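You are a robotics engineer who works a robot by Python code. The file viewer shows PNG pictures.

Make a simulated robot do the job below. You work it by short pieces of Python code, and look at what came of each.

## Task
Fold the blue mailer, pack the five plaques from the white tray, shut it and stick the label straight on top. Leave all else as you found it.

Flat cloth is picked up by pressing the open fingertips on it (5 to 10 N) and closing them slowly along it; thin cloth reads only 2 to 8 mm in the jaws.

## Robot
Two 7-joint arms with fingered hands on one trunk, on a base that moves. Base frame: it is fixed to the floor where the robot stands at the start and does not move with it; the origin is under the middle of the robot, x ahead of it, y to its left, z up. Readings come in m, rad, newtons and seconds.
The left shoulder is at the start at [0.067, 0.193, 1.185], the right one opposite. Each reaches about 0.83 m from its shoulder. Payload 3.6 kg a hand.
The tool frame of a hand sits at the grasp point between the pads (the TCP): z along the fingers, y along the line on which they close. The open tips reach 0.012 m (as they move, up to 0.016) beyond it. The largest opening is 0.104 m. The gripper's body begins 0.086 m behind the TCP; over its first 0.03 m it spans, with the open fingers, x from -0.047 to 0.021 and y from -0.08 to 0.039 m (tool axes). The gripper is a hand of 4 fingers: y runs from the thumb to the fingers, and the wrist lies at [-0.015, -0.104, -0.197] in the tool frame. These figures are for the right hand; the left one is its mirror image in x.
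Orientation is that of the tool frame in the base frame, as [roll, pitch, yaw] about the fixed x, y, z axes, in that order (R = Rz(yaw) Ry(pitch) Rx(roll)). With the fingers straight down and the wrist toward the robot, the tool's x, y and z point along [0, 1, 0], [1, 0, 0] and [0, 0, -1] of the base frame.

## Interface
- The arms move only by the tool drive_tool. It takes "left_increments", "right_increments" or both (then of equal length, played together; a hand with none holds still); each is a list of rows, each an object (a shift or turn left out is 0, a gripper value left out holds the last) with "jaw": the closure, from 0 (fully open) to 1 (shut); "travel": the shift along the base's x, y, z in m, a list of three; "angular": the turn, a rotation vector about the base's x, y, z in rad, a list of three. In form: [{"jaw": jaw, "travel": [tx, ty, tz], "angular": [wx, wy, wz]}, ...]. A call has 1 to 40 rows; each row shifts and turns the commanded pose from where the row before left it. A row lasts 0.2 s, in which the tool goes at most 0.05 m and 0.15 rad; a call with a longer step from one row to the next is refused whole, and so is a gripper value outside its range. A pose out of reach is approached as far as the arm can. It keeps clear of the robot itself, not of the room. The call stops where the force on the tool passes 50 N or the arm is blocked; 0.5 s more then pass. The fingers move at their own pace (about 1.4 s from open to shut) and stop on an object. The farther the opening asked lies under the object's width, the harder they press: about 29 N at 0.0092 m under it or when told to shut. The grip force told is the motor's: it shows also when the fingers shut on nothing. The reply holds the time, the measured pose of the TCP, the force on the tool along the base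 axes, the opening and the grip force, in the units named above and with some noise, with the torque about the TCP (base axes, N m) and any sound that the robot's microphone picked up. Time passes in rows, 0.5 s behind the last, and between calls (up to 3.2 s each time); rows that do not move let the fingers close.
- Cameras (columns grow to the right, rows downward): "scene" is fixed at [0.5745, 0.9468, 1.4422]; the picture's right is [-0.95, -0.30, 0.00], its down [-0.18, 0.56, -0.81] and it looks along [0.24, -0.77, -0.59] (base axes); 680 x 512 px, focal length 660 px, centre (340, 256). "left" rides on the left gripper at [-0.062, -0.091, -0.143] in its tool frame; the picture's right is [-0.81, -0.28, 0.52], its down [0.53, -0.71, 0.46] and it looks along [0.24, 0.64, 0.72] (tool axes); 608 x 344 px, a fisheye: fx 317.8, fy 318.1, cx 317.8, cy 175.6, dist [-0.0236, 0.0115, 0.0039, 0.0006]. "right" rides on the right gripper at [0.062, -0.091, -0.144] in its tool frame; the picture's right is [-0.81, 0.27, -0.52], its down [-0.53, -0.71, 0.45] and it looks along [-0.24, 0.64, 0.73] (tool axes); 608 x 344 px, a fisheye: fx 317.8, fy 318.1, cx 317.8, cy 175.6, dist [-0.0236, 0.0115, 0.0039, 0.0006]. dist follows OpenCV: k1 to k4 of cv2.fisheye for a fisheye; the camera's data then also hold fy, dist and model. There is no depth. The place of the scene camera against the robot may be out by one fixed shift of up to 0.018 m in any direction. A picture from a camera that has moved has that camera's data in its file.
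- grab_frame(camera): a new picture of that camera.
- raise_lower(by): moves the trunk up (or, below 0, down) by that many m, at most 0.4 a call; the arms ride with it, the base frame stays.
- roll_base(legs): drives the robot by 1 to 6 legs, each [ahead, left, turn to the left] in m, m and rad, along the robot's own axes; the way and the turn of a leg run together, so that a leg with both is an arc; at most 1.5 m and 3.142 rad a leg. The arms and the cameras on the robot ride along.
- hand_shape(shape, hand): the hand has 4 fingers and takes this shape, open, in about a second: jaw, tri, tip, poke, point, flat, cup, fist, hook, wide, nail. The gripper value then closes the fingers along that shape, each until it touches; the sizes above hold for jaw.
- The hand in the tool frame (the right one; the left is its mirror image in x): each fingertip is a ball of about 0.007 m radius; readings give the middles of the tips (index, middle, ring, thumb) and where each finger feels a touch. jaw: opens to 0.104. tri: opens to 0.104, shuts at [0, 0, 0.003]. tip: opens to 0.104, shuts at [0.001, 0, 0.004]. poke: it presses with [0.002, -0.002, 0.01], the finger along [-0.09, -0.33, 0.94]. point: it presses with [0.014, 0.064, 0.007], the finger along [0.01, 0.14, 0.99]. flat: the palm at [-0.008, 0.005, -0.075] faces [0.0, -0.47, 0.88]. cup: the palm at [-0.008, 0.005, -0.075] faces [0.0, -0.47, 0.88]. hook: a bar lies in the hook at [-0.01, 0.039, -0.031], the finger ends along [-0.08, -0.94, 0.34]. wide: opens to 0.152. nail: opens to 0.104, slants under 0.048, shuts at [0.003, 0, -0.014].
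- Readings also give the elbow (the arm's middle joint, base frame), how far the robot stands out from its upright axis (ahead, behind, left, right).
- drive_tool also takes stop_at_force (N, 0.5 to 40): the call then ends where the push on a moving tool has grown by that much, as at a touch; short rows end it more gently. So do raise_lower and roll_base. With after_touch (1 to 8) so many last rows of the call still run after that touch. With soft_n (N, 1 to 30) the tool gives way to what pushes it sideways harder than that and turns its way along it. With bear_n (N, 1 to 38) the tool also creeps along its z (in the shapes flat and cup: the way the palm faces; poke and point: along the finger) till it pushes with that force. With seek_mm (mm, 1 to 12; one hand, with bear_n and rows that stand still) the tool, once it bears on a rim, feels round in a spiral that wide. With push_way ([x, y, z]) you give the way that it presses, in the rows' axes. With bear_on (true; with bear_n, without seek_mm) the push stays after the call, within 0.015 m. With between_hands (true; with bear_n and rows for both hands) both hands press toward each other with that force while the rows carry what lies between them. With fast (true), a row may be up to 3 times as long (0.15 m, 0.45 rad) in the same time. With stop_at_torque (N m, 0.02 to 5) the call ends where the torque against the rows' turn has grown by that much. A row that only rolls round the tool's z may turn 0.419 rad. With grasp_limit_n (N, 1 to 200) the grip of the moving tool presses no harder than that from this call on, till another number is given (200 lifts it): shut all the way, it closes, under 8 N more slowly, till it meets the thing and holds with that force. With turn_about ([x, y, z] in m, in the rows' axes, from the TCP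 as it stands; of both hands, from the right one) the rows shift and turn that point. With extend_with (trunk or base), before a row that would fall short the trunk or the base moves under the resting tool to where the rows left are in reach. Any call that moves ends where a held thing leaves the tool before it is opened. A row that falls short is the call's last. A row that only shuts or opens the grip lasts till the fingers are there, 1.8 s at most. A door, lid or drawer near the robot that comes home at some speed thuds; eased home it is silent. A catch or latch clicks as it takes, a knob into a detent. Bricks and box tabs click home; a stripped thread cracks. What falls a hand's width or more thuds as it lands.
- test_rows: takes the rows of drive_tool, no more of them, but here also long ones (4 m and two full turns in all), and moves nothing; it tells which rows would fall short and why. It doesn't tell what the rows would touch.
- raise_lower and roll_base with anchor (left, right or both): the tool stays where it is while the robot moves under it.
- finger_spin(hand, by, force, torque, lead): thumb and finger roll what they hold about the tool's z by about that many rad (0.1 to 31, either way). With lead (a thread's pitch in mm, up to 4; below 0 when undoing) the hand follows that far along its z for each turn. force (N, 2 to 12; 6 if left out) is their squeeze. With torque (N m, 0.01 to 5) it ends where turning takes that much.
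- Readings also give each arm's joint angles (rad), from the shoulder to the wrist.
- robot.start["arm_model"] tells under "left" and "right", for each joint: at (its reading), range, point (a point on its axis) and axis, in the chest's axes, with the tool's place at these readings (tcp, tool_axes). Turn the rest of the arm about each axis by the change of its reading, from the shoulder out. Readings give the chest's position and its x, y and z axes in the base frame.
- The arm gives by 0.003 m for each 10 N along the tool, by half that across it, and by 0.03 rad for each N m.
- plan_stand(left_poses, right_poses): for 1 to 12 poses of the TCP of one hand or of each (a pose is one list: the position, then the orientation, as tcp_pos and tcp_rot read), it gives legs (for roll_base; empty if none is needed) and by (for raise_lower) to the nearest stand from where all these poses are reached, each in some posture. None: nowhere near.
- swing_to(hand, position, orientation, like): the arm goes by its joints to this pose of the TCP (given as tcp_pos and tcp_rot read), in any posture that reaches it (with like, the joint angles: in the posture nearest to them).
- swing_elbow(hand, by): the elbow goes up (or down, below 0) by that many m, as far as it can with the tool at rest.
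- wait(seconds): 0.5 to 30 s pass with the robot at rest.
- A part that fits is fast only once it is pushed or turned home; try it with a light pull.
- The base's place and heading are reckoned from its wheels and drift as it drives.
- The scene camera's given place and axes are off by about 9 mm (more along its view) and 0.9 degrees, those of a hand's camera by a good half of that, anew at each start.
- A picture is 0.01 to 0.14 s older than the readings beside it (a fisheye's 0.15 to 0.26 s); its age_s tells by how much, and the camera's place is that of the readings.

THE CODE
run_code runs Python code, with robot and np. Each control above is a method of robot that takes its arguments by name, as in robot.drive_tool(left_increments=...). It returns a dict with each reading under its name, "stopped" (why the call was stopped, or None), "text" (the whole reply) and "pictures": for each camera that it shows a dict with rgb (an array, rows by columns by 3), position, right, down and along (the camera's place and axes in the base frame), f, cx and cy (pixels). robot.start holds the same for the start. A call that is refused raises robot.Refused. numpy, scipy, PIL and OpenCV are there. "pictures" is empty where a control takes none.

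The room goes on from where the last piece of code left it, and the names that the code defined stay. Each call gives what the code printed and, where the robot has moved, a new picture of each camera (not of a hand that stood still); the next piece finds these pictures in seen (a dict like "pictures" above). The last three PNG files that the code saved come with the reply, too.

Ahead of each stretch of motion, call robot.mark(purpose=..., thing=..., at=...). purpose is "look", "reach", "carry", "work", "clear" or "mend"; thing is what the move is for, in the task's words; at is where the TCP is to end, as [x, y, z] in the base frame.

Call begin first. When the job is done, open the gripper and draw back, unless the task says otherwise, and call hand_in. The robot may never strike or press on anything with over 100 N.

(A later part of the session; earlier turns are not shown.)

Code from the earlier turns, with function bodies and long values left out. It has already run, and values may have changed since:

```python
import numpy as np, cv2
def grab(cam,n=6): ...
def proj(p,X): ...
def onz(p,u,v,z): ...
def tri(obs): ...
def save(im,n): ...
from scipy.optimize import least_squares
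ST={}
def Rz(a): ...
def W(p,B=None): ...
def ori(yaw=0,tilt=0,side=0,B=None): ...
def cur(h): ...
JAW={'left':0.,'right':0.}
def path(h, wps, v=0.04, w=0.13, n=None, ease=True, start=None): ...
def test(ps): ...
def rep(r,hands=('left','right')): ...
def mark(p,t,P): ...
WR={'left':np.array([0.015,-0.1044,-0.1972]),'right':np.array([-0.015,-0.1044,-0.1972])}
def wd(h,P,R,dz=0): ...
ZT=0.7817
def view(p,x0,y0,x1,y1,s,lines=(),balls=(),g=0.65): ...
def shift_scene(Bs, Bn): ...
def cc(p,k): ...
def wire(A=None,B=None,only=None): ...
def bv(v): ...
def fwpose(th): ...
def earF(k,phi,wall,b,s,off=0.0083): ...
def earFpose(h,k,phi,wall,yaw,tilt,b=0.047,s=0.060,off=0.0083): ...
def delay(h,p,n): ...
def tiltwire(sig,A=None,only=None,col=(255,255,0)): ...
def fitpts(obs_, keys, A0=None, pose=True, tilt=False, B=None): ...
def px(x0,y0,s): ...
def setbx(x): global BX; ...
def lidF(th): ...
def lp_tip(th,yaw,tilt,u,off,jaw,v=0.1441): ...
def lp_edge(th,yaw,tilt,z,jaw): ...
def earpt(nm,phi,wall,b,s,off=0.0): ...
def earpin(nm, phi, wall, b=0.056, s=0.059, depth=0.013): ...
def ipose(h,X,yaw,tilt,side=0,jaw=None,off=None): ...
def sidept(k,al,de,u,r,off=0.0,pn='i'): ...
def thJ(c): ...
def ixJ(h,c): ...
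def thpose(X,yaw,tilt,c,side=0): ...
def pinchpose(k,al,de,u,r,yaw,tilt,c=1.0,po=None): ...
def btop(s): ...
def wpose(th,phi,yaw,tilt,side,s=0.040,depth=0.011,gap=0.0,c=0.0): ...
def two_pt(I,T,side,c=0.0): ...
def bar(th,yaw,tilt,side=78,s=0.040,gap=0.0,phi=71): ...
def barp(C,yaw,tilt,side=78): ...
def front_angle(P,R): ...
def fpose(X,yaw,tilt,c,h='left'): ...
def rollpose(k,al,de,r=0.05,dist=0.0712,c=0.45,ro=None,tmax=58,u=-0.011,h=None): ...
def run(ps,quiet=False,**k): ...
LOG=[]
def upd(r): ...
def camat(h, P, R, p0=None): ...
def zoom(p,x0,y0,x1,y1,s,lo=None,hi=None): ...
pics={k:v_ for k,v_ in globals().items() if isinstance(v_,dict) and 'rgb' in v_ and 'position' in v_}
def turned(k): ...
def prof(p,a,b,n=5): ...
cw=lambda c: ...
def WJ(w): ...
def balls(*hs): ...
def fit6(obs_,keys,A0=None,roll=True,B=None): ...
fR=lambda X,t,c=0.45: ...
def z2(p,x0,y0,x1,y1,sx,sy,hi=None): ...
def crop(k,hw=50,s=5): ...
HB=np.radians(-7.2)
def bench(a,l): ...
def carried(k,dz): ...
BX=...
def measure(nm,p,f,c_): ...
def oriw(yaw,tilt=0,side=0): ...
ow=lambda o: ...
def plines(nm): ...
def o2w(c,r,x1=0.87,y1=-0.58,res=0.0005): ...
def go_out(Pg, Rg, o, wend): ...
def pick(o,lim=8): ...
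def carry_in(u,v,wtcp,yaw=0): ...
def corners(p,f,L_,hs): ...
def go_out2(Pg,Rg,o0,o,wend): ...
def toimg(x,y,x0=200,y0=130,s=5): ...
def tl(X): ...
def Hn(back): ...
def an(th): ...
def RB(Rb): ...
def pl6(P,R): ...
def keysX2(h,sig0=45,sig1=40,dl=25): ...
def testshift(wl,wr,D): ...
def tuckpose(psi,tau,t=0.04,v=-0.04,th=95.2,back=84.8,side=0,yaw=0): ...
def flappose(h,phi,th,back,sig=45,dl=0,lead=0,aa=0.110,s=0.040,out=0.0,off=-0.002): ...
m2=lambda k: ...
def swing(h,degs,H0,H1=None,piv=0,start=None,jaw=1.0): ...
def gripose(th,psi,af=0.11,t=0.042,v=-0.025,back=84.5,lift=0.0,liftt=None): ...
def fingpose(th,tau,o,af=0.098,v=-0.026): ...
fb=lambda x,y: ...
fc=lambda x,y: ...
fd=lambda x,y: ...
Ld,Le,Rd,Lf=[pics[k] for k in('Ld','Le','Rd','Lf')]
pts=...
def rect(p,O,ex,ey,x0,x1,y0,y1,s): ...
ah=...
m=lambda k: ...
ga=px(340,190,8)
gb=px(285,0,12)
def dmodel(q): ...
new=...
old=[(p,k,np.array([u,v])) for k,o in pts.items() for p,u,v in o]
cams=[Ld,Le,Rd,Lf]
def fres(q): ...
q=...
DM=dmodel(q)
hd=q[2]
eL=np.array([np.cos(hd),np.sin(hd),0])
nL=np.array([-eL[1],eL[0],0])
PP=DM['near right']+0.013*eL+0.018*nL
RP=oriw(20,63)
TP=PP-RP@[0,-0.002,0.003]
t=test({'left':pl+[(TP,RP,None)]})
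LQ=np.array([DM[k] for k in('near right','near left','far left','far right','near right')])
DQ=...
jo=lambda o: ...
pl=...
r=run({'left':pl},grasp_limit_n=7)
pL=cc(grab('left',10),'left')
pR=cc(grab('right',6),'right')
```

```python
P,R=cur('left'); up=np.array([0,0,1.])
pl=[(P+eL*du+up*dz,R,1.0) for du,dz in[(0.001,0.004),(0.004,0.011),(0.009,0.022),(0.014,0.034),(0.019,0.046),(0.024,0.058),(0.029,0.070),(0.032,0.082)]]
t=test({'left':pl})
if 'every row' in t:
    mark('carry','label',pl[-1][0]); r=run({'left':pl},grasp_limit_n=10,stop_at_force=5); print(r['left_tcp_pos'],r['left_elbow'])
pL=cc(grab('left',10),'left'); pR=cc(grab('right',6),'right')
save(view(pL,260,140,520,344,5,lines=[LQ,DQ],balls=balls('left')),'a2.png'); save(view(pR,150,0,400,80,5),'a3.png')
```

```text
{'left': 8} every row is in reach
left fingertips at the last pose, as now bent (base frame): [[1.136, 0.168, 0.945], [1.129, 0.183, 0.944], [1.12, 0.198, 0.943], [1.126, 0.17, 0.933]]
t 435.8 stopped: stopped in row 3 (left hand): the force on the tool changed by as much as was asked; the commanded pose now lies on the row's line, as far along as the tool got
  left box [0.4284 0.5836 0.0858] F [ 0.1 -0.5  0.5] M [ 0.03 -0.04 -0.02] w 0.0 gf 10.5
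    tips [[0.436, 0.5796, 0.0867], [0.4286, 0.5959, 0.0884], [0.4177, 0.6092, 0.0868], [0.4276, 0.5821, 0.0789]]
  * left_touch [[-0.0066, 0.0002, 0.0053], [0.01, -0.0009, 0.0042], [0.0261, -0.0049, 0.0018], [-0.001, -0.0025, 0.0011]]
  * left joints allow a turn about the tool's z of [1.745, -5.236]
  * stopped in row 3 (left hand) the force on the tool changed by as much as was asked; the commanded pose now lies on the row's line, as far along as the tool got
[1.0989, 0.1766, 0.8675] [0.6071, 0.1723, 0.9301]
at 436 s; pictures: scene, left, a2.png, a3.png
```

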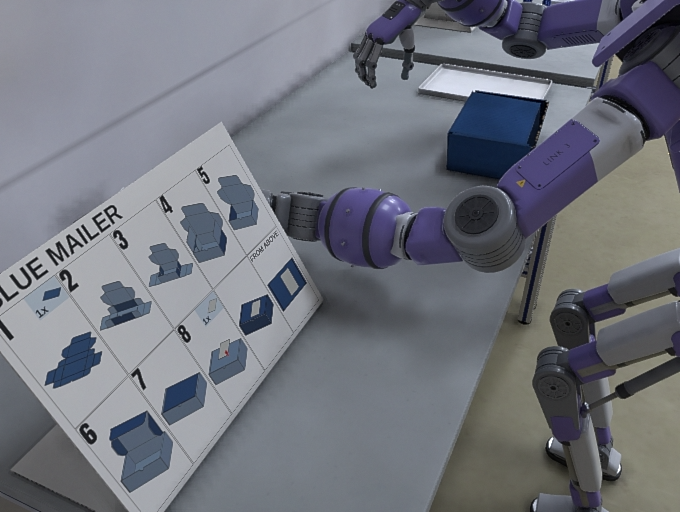

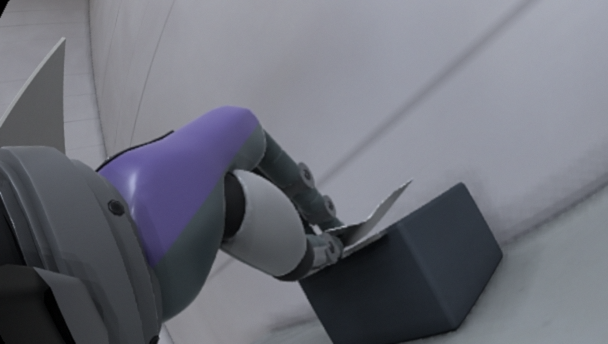

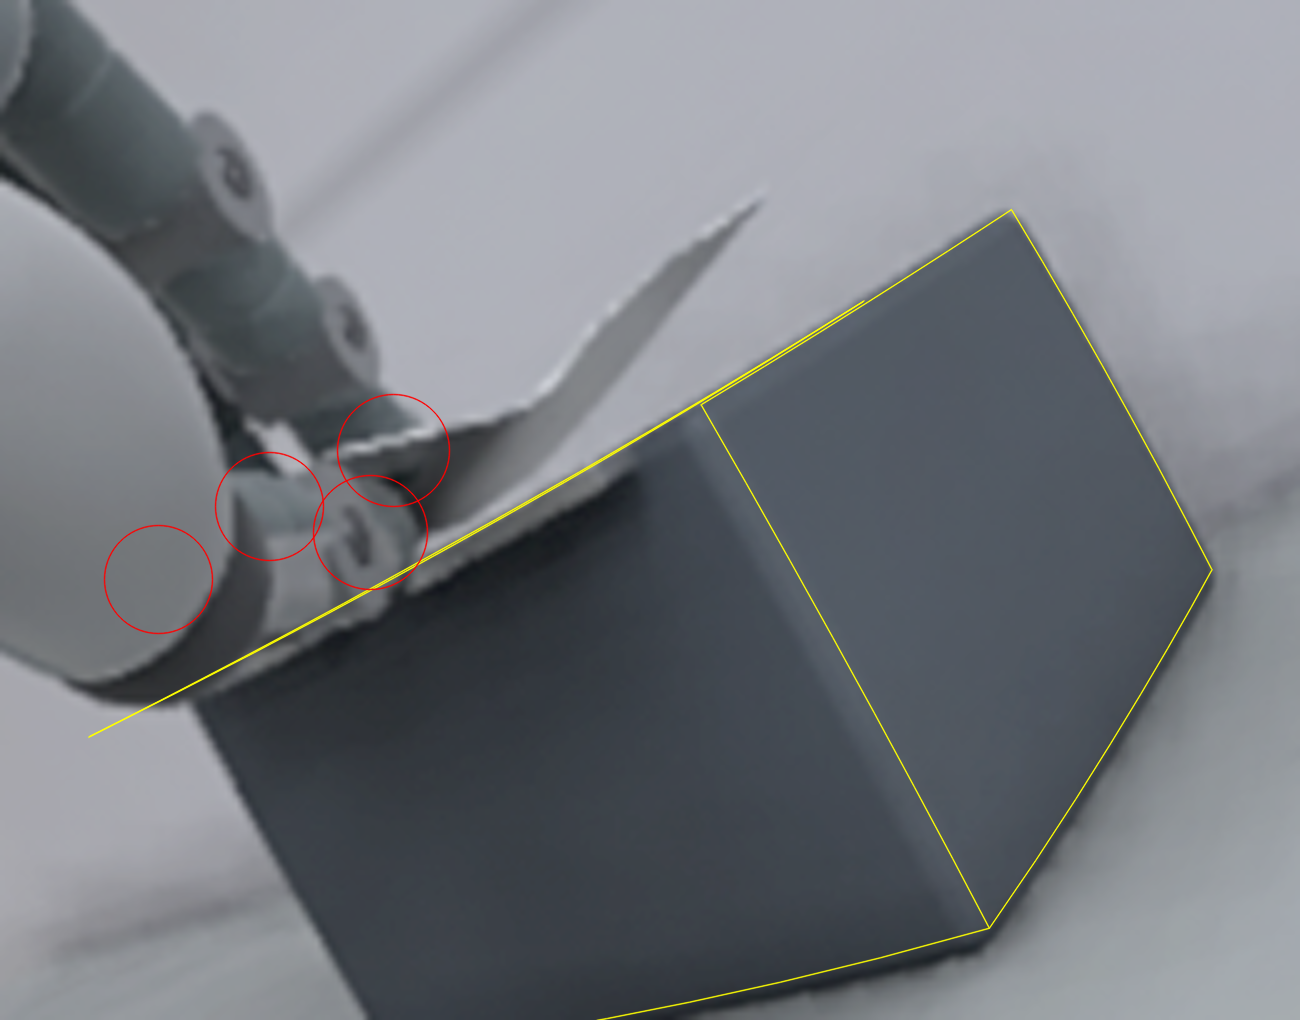

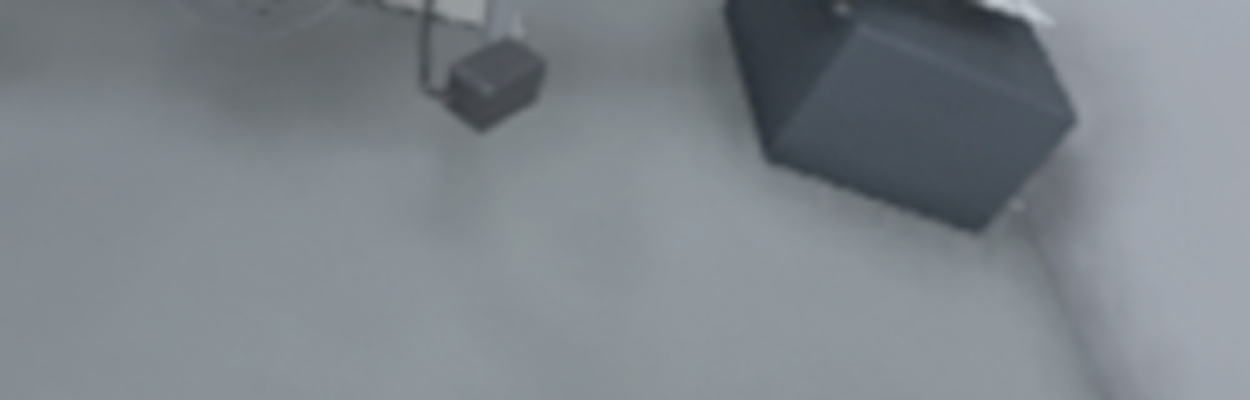

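```python
P,R=cur('left'); Rg=oriw(26,63); Gt=np.array([0.794,-0.07,0.945])
pl=path('left',[(P+[-0.004,-0.012,0.025],R,1.0),(P+[-0.04,-0.06,0.055],R,1.0),(P+[-0.15,-0.14,0.072],oriw(23,63),1.0),(Gt,Rg,1.0)],v=0.04)
RPl=ori(30,70); Gp=W([-0.04,-0.04,0.092]); S2=W([-0.52,-0.18,0])[:2]; Dv=np.r_[S2-np.array(ST['robot x, y, heading'][:2]),0]; print('S2',S2,Dv)
t=test({'left':pl+[(Gp-Dv,RPl,1.0),(Gp-Dv+[-0.05,-0.02,0.0],RPl,1.0)]})
print([float(round(wd('left',p[0],p[1]),2)) for p in pl],wd('left',Gp-Dv,RPl))
if 'every row' in t:
    mark('carry','label',Gp); r=run({'left':pl}); print(r['left_tcp_pos'],r['left_elbow'],r['left_joint angles'])
pL=cc(grab('left',10),'left'); pR=cc(grab('right',10),'right')
save(view(pL,260,140,520,344,4,balls=balls('left')),'a2.png'); save(view(pR,0,0,608,344,2,balls=balls('left')),'a3.png')
```

```text
S2 [ 0.1054 -0.5274] [-0.2062 -0.3459  0.    ]
{'left': 14} every row is in reach
left fingertips at the last pose, as now bent (base frame): [[0.757, -0.095, 0.875], [0.748, -0.08, 0.876], [0.737, -0.066, 0.874], [0.749, -0.093, 0.866]]
[0.53, 0.5, 0.47, 0.44, 0.41, 0.38, 0.36, 0.33, 0.32, 0.3, 0.29, 0.28] 0.35559220000729974
t 438.5 stopped: None
  left box [0.1374 0.3187 0.1637] F [-0.   0.1  0.3] M [ 0.   -0.02  0.01] w 0.0 gf 6.8
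    tips [[0.1454, 0.3155, 0.1645], [0.1363, 0.3309, 0.1664], [0.1228, 0.3417, 0.1645], [0.1376, 0.3178, 0.1586]]
  * left_touch [[-0.0044, -0.0008, 0.0028], [0.0063, 0.0009, -0.0001], None, [-0.0018, -0.0014, 0.0028]]
  * left joints allow a turn about the tool's z of [0.349, -1.745]
[0.7922, -0.07, 0.9454] [0.5177, 0.1028, 0.8272] [0.822, 0.454, -0.976, 2.361, -1.311, -1.705, 1.033]
at 439 s; pictures: scene, left, a2.png, a3.png
```

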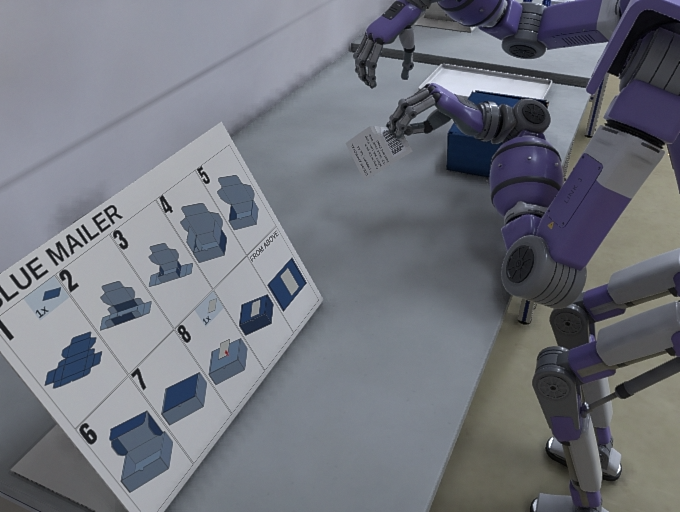

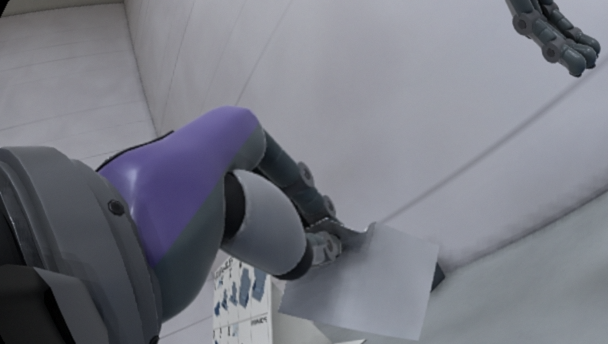

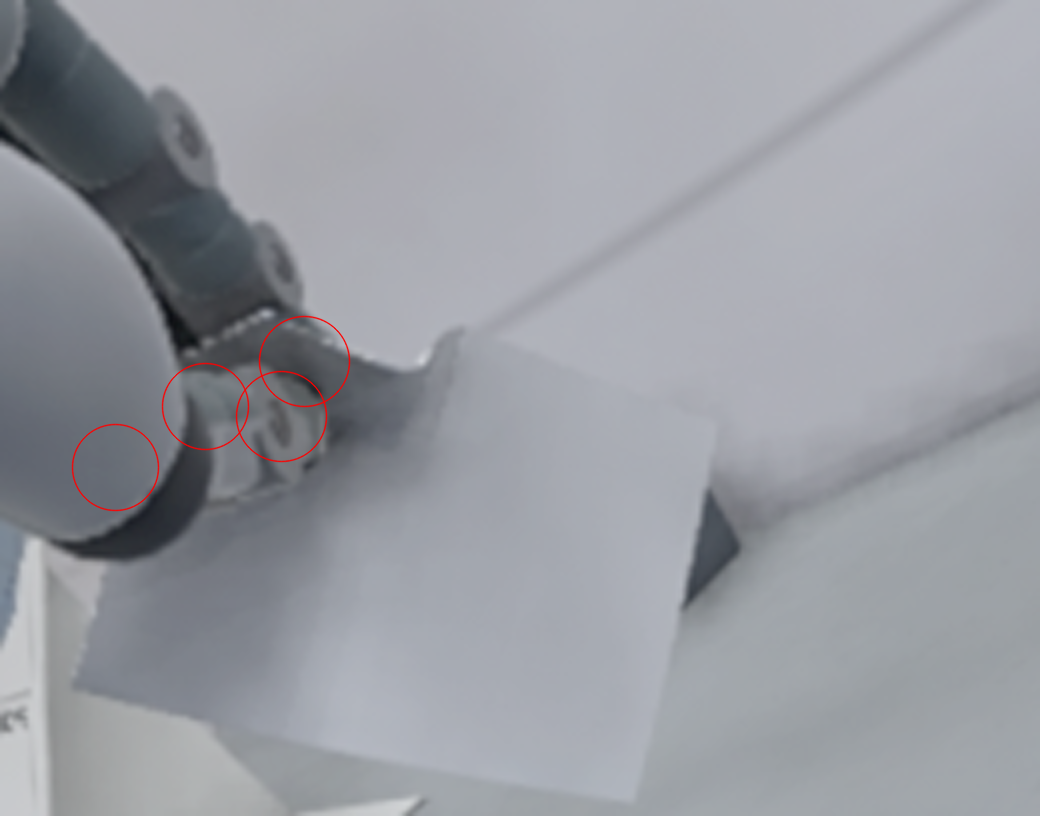

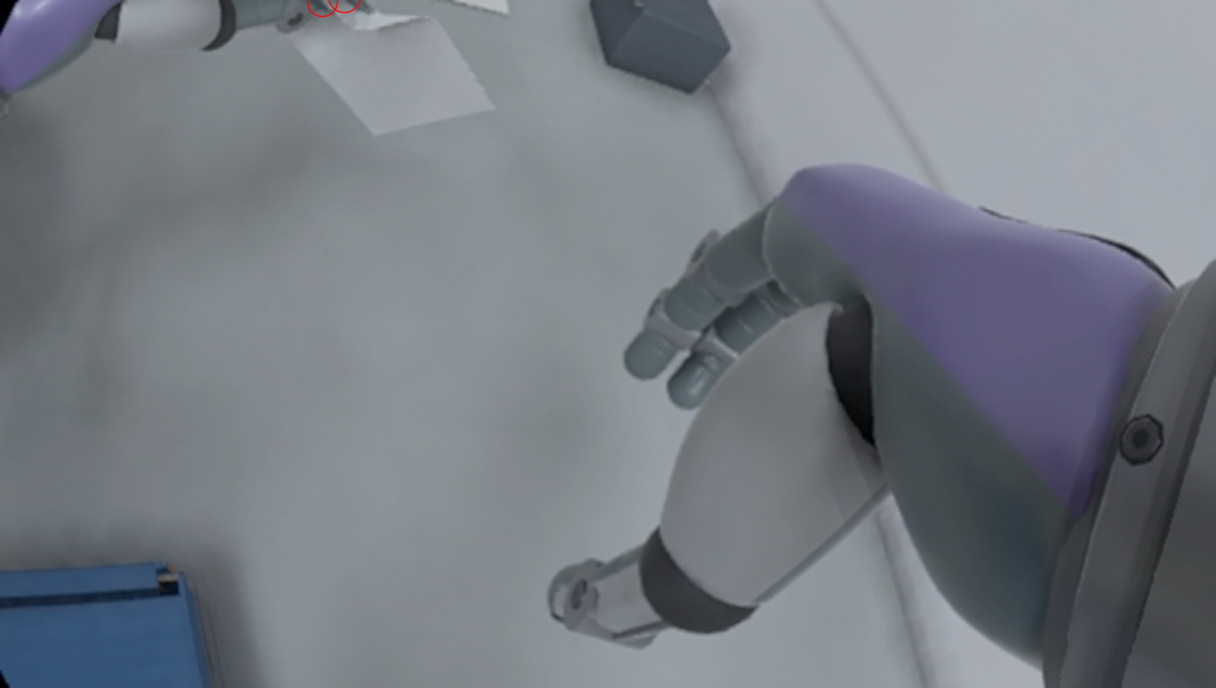

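```python
pS=cc(grab('scene',16),'scene'); pics['Lh']=pL; pics['Rh']=pR; pics['Sh']=pS
save(view(pS,330,85,460,190,9,g=0.7,balls=balls('left')),'a1.png'); save(view(pR,110,0,270,80,7,g=0.7),'a3.png')
P,R=cur('left'); print(P, P+R@WR['left'], ST['left_elbow'], 'elbow to bench edge',(np.array(ST['left_elbow'][:2])-bench(0.359,0))@[np.cos(HB),np.sin(HB)])
print(LOG[-1][:1500])
```

```text
[ 0.7922 -0.07    0.9454] [ 0.5852 -0.1546  0.9422] [0.5177, 0.1028, 0.8272] elbow to bench edge -0.031022328347859018
time_s: 438.5
left_tcp_pos: [0.7922, -0.07, 0.9454]
left_tcp_rot: [2.043, -0.005, 2.026]
left_force: [0.0, 0.1, 0.3]
left_moment: [0.0, -0.02, 0.01]
left_gripper_width: 0.0
left_finger_force: 6.8
left_shape: jaw
left_fingertips: [[-0.0067, 0.0032, 0.0044], [0.0112, 0.0046, 0.0033], [0.0272, 0.0, -0.0015], [-0.0009, -0.0047, 0.002]]
left_touch: [[-0.0044, -0.0008, 0.0028], [0.0063, 0.0009, -0.0001], -, [-0.0018, -0.0014, 0.0028]]
left_joint angles: [0.822, 0.454, -0.976, 2.361, -1.311, -1.705, 1.033]
left_elbow: [0.5177, 0.1028, 0.8272]
right_tcp_pos: [0.8549, -0.2767, 0.9534]
right_tcp_rot: [3.14, 0.004, 2.396]
right_force: [-0.1, -0.1, 0.3]
right_moment: [-0.02, 0.0, 0.02]
right_gripper_width: 0.0604
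right_finger_force: 0.1
right_shape: wide
right_fingertips: [[0.0063, 0.0381, 0.0042], [-0.0115, 0.0372, 0.0041], [-0.0282, 0.0396, 0.0013], [0.0001, -0.038, 0.0027]]
right_joint angles: [1.658, 0.436, -0.752, 1.74, 1.134, -1.543, 0.031]
right_elbow: [0.6147, -0.5283, 0.9904]
left joints allow a turn about the tool's z of: [0.349, -1.745]
trunk travel left (down, up): [-0.339, 0.197]
robot x, y, heading: [0.3116, -0.1815, -0.127]
stands out: [0.621, 0.276, 0.379, 0.382]
chest position: [0.3732, -0.1898, 1.1169]
chest axes: [[0.8389, -0.1054, -0.534], [0.1248, 0.9922, 0.0001], [0.5298, -0.0667, 0.8455]]
at 439 s; pictures: a1.png, a3.png
```

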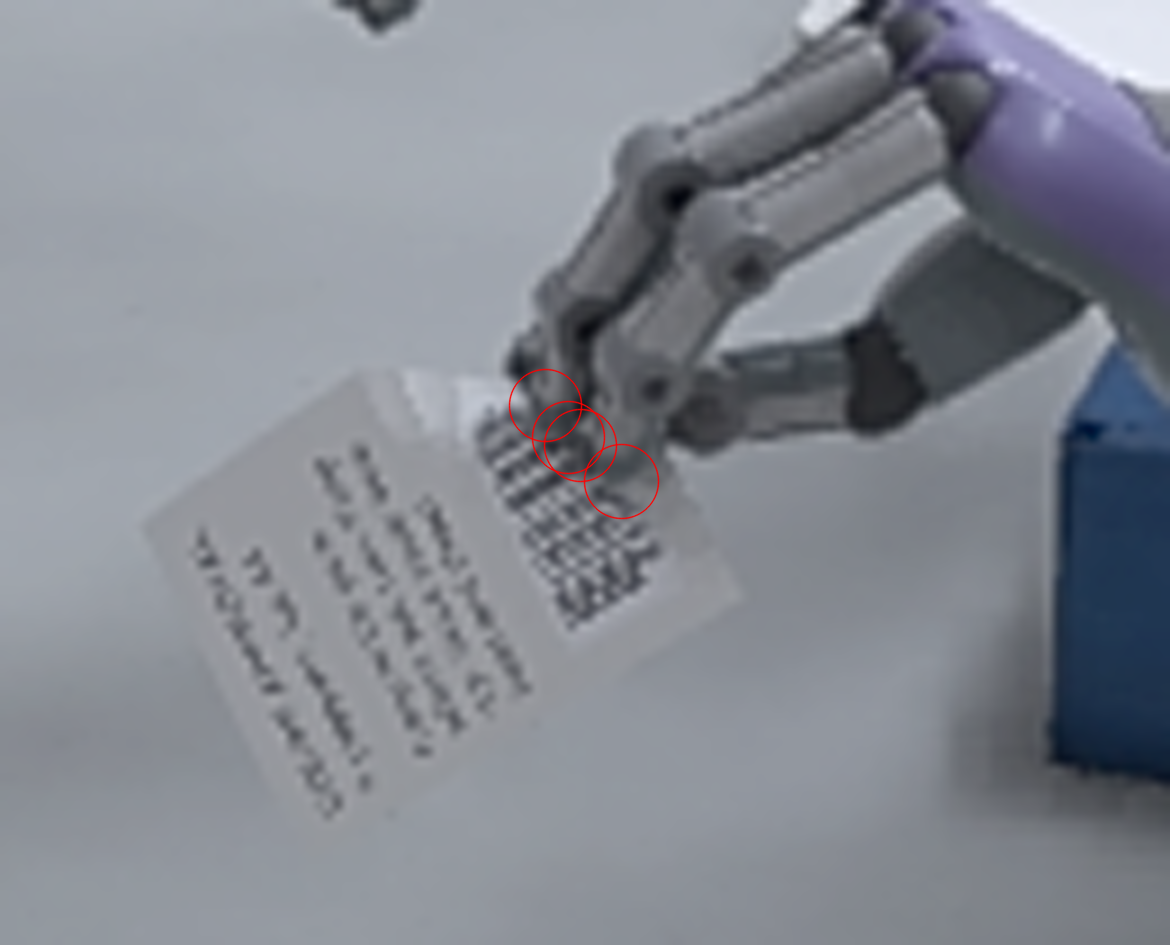

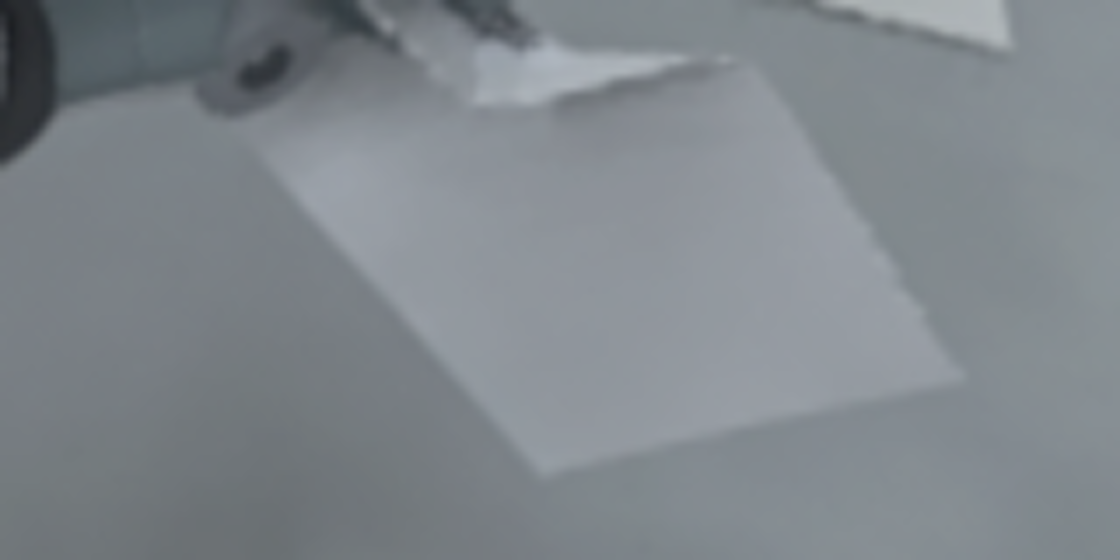

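```python
hs=px(330,85,9); hr=px(110,0,7); hl=px(260,140,4)
oc={'near left':[(pL,*hl(72,688)),(pS,*hs(743,597))],'far left':[(pL,*hl(636,802)),(pS,*hs(312,850)),(pR,*hr(543,477))],'far right':[(pL,*hl(716,422)),(pS,*hs(142,523)),(pR,*hr(967,377))],'kink':[(pL,*hl(465,328)),(pS,*hs(365,370)),(pR,*hr(745,60))]}
LC={}
for k,o in oc.items():
    X,res=tri(o); LC[k]=X; print(k,X.round(4),'tool',(R.T@(X-P)).round(4),res)
a_=LC['far left']-LC['near left']; b_=LC['far left']-LC['far right']; n_=np.cross(a_,b_); n_/=np.linalg.norm(n_)
print(np.linalg.norm(a_),np.linalg.norm(b_),'long',(a_/np.linalg.norm(a_)).round(3),'cross',(b_/np.linalg.norm(b_)).round(3),'normal',n_.round(3),'tilt',np.degrees(np.arccos(n_[2])),np.linalg.norm(LC['kink']-LC['far right']))
print('pinch off plane',(P-LC['far left'])@n_)
```

```text
near left [ 0.7536 -0.0484  0.9219] tool [ 0.0362 -0.0325 -0.0117] [0.0035, 0.0035]
far left [ 0.8391 -0.0591  0.8478] tool [-0.0113 -0.0656  0.0862] [0.0056, 0.0039, 0.0024]
far right [ 0.8841 -0.0868  0.9008] tool [-0.0557 -0.0053  0.087 ] [0.004, 0.0028, 0.0019]
kink [ 0.8375 -0.0785  0.943 ] tool [-0.0275  0.0148  0.034 ] [0.0043, 0.0034, 0.0017]
0.11372274352850933 0.07487567375572894 long [ 0.752 -0.094 -0.652] cross [-0.6    0.37  -0.709] normal [0.308 0.925 0.222] tilt 77.16262297198622 0.06333616512873545
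pinch off plane -0.002834311069855583
at 439 s; pictures: none, as the robot has not moved
```

```python
mark('carry','label',W([-0.04,-0.04,0.10]))
r=upd(robot.raise_lower(by=0.08)); print(r['stopped'],r['left_tcp_pos'],r['left_elbow'],r['right_tcp_pos'])
if not r['stopped']:
    h_=ST['robot x, y, heading'][2]; Dv=np.r_[S2-np.array(ST['robot x, y, heading'][:2]),0]; leg=Rz(-h_)@Dv; print(leg)
    r=upd(robot.roll_base(legs=[[float(leg[0]),float(leg[1]),0.0]])); rep(r); print(r['robot x, y, heading'],r['left_elbow'])
pL=cc(grab('left',10),'left'); pR=cc(grab('right',10),'right'); pS=cc(grab('scene',10),'scene')
save(view(pL,200,100,608,344,3,balls=balls('left'),lines=wire(only=['lid'])),'a2.png'); save(view(pR,0,0,608,344,2,balls=balls('left'),lines=wire(only=['lid','front','oL','oR']),g=0.5),'a3.png')
save(view(pS,420,0,600,190,5,g=0.6,balls=balls('left')),'a1.png')
```

```text
None [0.7953, -0.0698, 1.0237] [0.388, -0.0033, 0.8734] [0.8553, -0.2765, 1.0308]
[-0.1607 -0.3693  0.    ]
t 443.9 stopped: None
  left box [-0.0425 -0.0219  0.243 ] F [ 0.1 -0.4 -0.8] M [-0.03 -0.01 -0.01] w 0.0 gf 7.1
    tips [[-0.0348, -0.0256, 0.2439], [-0.0449, -0.0105, 0.2431], [-0.0573, 0.001, 0.2437], [-0.042, -0.0225, 0.2376]]
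  right box [ 0.0331 -0.2211  0.2501] F [-0.5  1.1 -0.2] M [-0.02 -0.   -0.04] w 0.0604 gf 0.0
    tips [[0.0521, -0.1875, 0.246], [0.0654, -0.1994, 0.2462], [0.0799, -0.208, 0.249], [0.0091, -0.2506, 0.2473]]
  * left_touch [[-0.0051, -0.0013, 0.0039], [0.0067, -0.0004, -0.0003], None, [-0.0024, -0.0009, 0.0037]]
[0.1098, -0.5156, -0.113] [0.1874, -0.3394, 0.8729]
at 444 s; pictures: scene, right, left, a2.png, a3.png, a1.png
```

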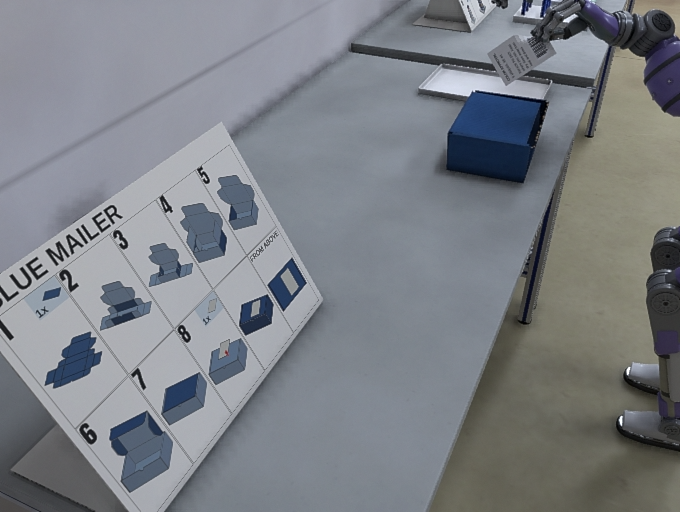

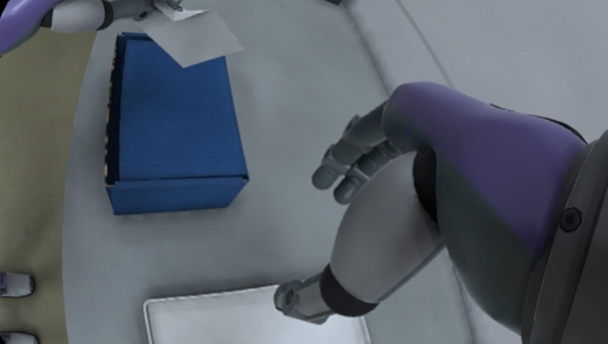

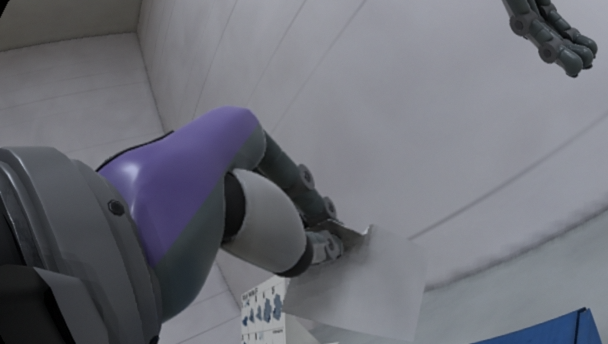

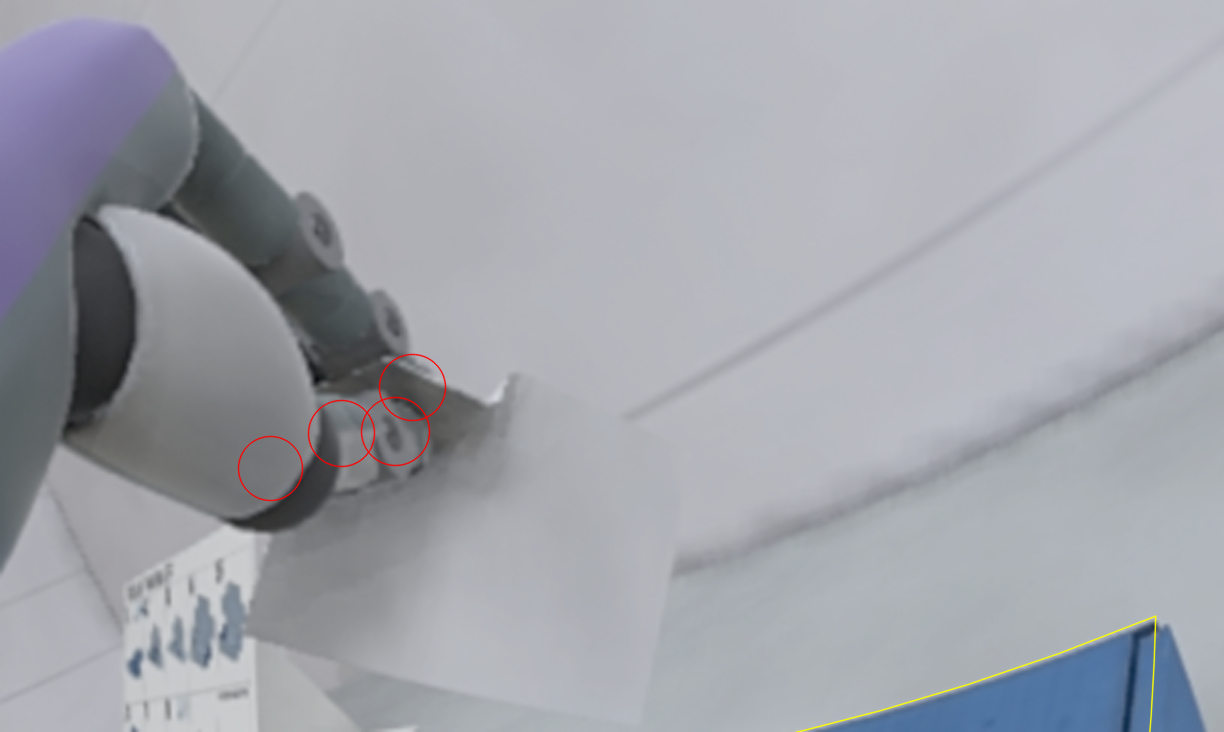

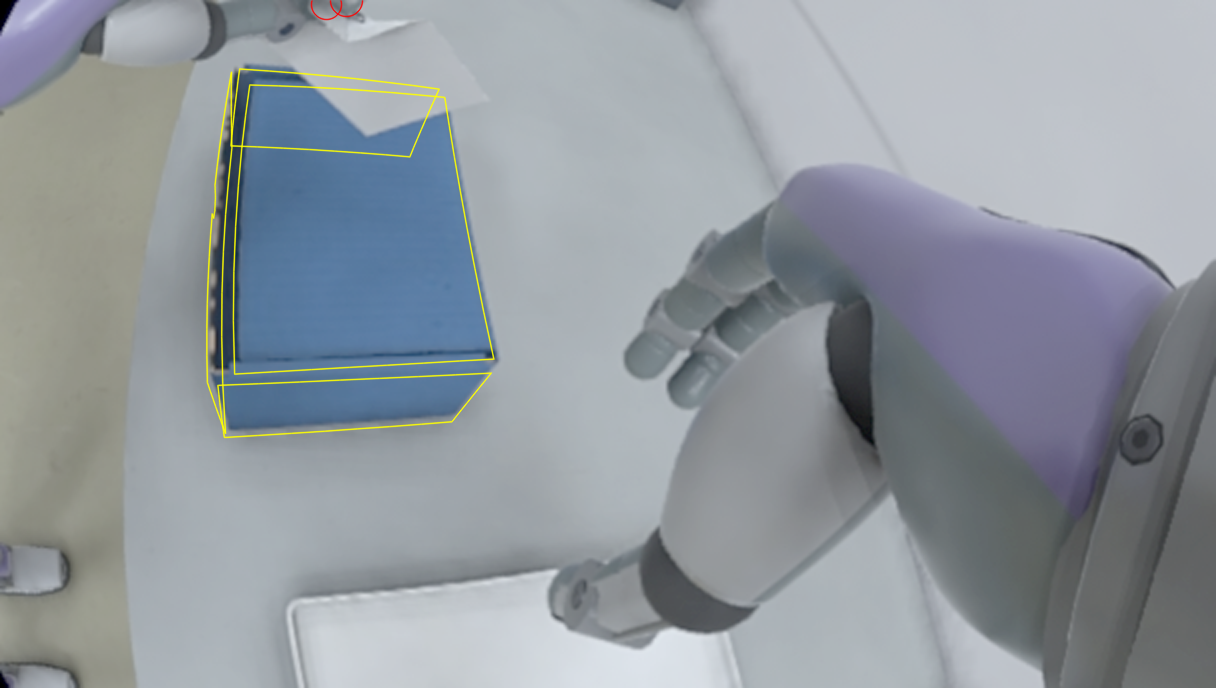

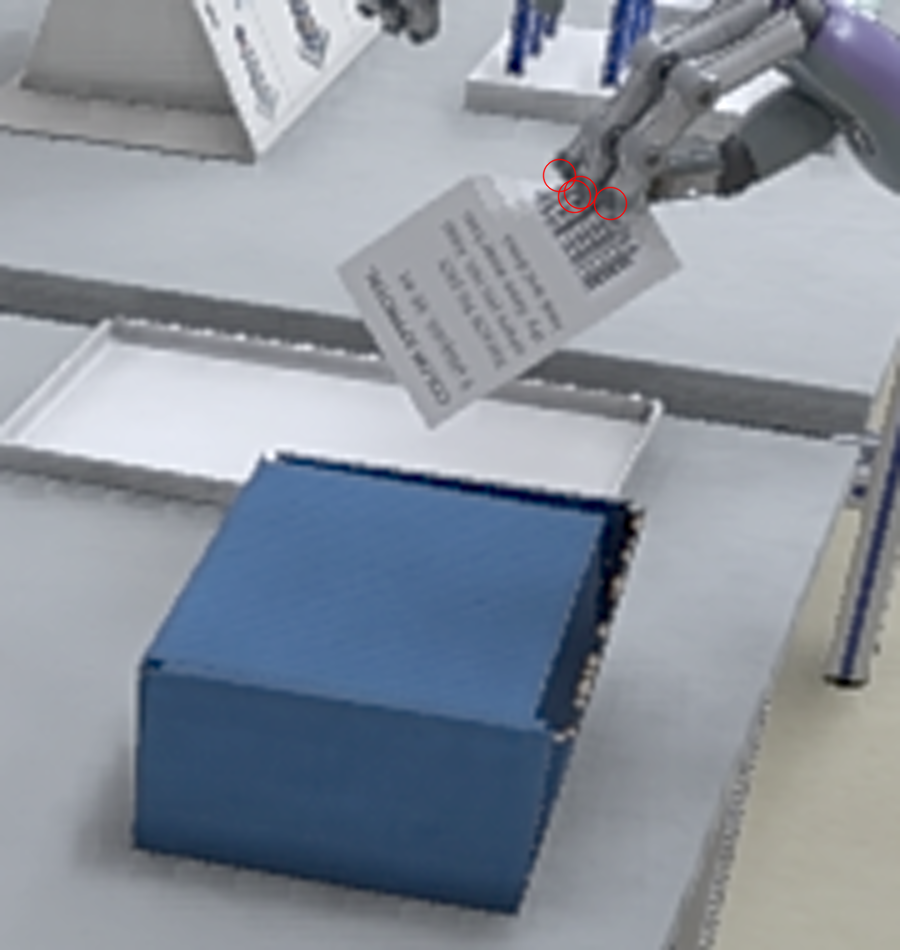

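```python
pL=cc(grab('left',20),'left'); pR=cc(grab('right',20),'right')
save(view(pL,290,195,390,275,12,g=0.6),'a2.png'); save(view(pR,125,0,225,45,12,g=0.6),'a3.png'); save(view(pR,95,20,260,225,6,g=0.5),'a1.png')
print(ST['left_fingertips'],ST['left_touch'])
```

```text
[[-0.0071, 0.003, 0.0038], [0.0111, 0.0017, 0.0032], [0.0272, 0.0, -0.0015], [-0.0008, -0.0047, 0.0026]] [[-0.0051, -0.0013, 0.0039], [0.0067, -0.0004, -0.0003], None, [-0.0024, -0.0009, 0.0037]]
at 444 s; pictures: a2.png, a3.png, a1.png
```

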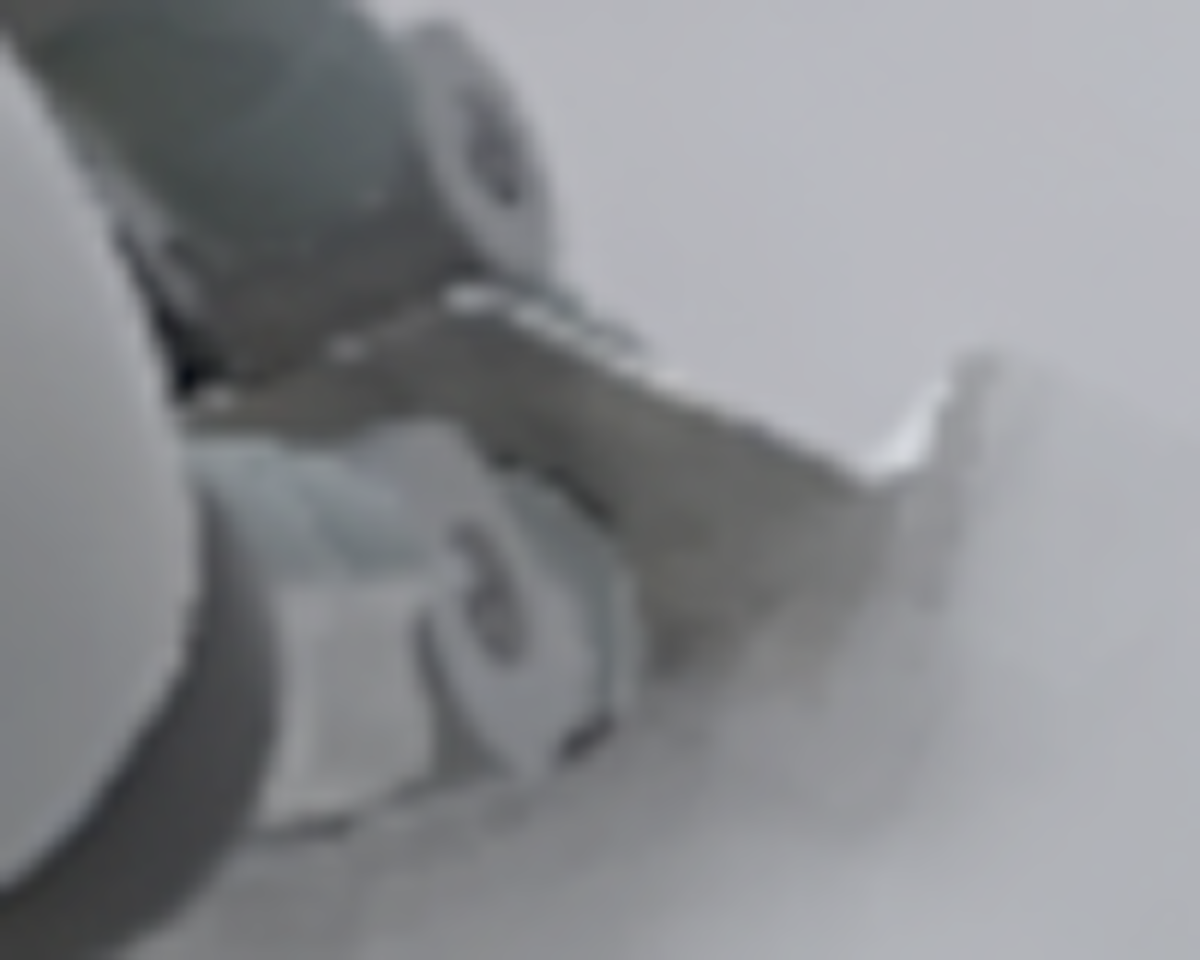

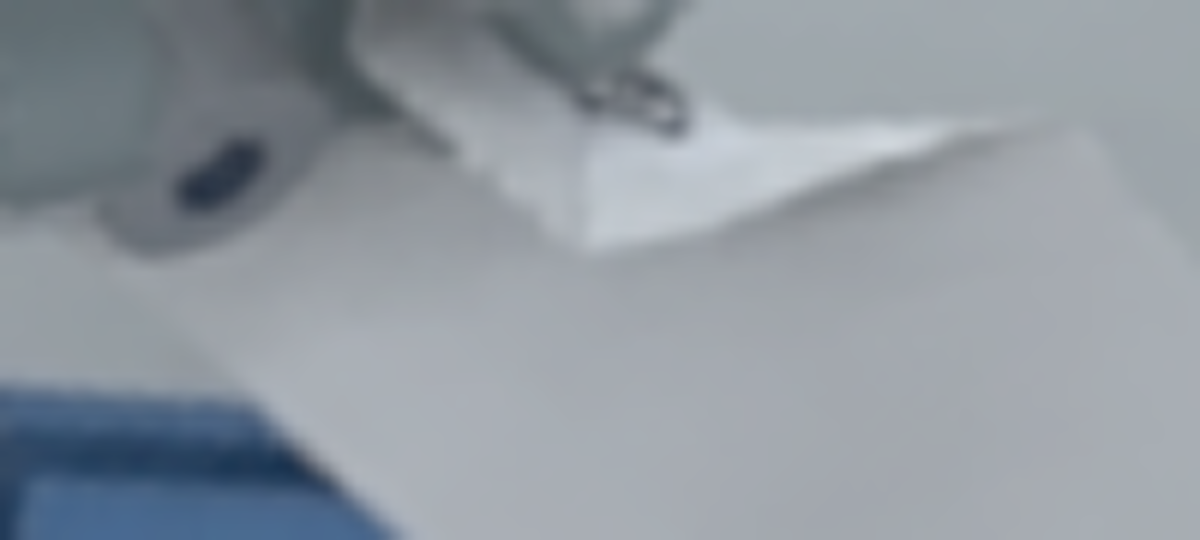

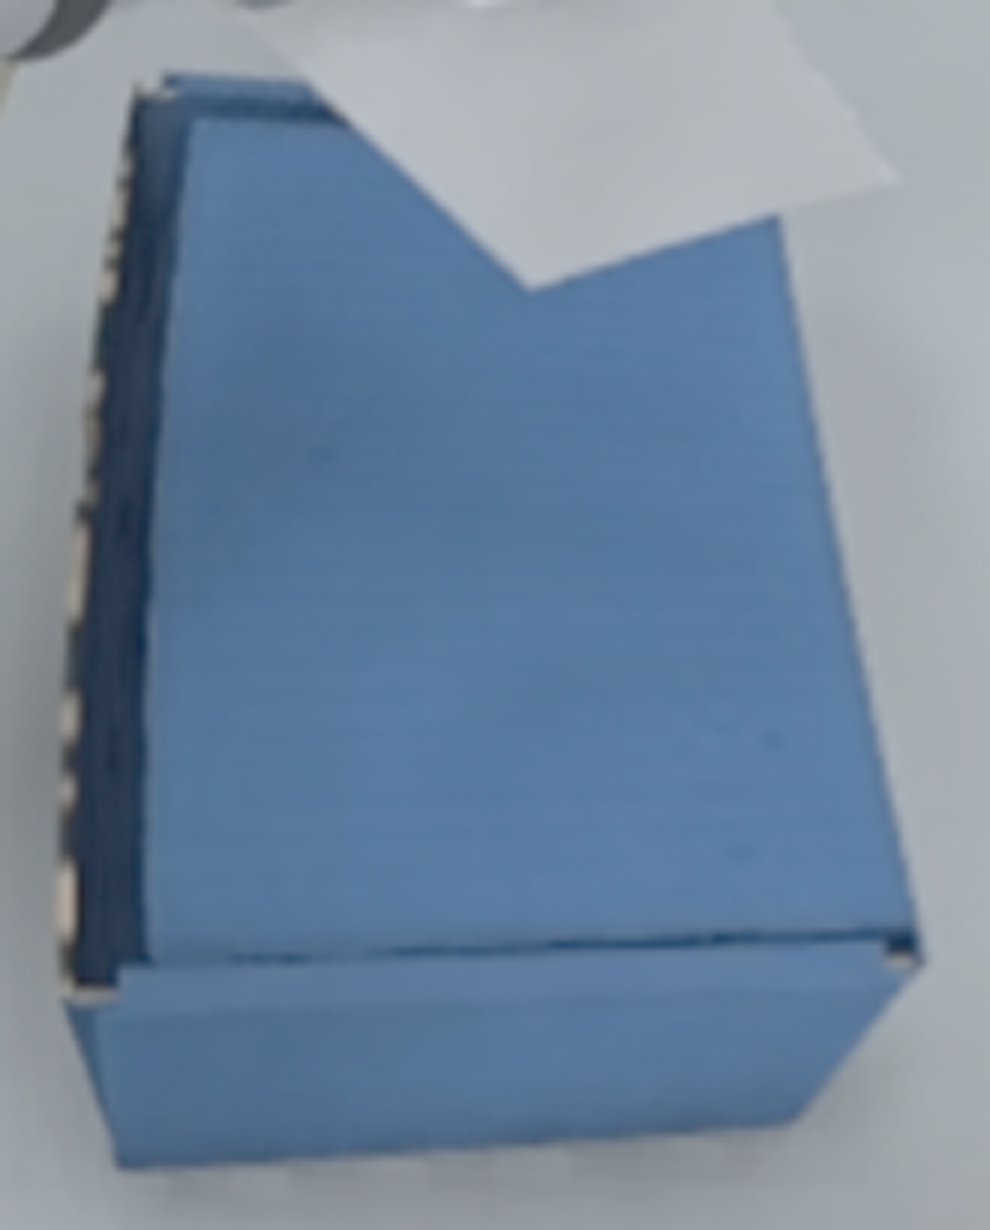

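```python
k6=px(95,20,6)
obs=[(pR,'lid',(0.3095,0.111),k6(193,120)),(pR,'front',(-0.157,0.1175),k6(135,85)),(pR,'front',(-0.157,-0.1175),k6(62,995)),(pR,'oR',(-0.0785,-0.12),k6(117,1168)),(pR,'oR',(0.0785,-0.12),k6(795,1122)),(pR,'back',(0.158,-0.1175),k6(925,962)),(pR,'lid',(0.158,-0.111),k6(915,930))]
x=fit6(obs,['front','back','lid'],roll=False)
Bs=dict(BX); setbx(x[:3]); shift_scene(Bs,BX)
P,R=cur('left'); pl=[(P+[0,0,-dz],R,1.0) for dz in(0.004,0.014,0.026,0.036,0.04)]+[(P+[0,0,-0.04],R,1.0)]*3
mark('carry','label',pl[-1][0]); r=run({'left':pl},grasp_limit_n=2.5); print(ST['left_fingertips'])
pL=cc(grab('left',10),'left'); pR=cc(grab('right',10),'right'); pS=cc(grab('scene',10),'scene')
save(view(pL,250,140,520,344,4,g=0.6),'a2.png'); save(view(pR,60,0,300,225,4,g=0.5,lines=wire(only=['lid'])),'a3.png')
save(view(pS,420,0,600,190,5,g=0.6,balls=balls('left')),'a1.png')
```

```text
du dv [0.0036 0.0055] yaw -0.04 roll 0.00 {'front': 84.0, 'back': 87.4, 'lid': 95.1} res [-0.3, -0.0, 0.1, -0.4, -0.0, 0.3, -0.0, -0.3, 0.0, 0.0, -0.2, -0.1, 0.4, 0.3]
{'C': array([ 0.6394, -0.3744]), 'th': np.float64(-0.0620878840572915)} -3.557373715380393
t 445.5 stopped: None
  left box [-0.045  -0.0285  0.202 ] F [-0.2  0.3 -0.6] M [-0.02 -0.02  0.03] w 0.0 gf 2.7
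    tips [[-0.0376, -0.0312, 0.2033], [-0.0478, -0.0169, 0.2036], [-0.0575, -0.0044, 0.203], [-0.0451, -0.0289, 0.195]]
  * left_mean force [0.19, -0.42, 0.09]
  * left_touch [[-0.0034, -0.0012, 0.0029], [0.0065, -0.0002, 0.0009], None, [-0.0025, -0.0021, 0.0039]]
  * right_mean force [-0.17, 0.1, 0.29]
  * left joints allow a turn about the tool's z of [0.873, -1.396]
[[-0.006, 0.0034, 0.0039], [0.0115, 0.003, 0.0023], [0.0272, 0.0014, 0.0007], [-0.0002, -0.0064, 0.0029]]
at 446 s; pictures: scene, left, a2.png, a3.png, a1.png
```

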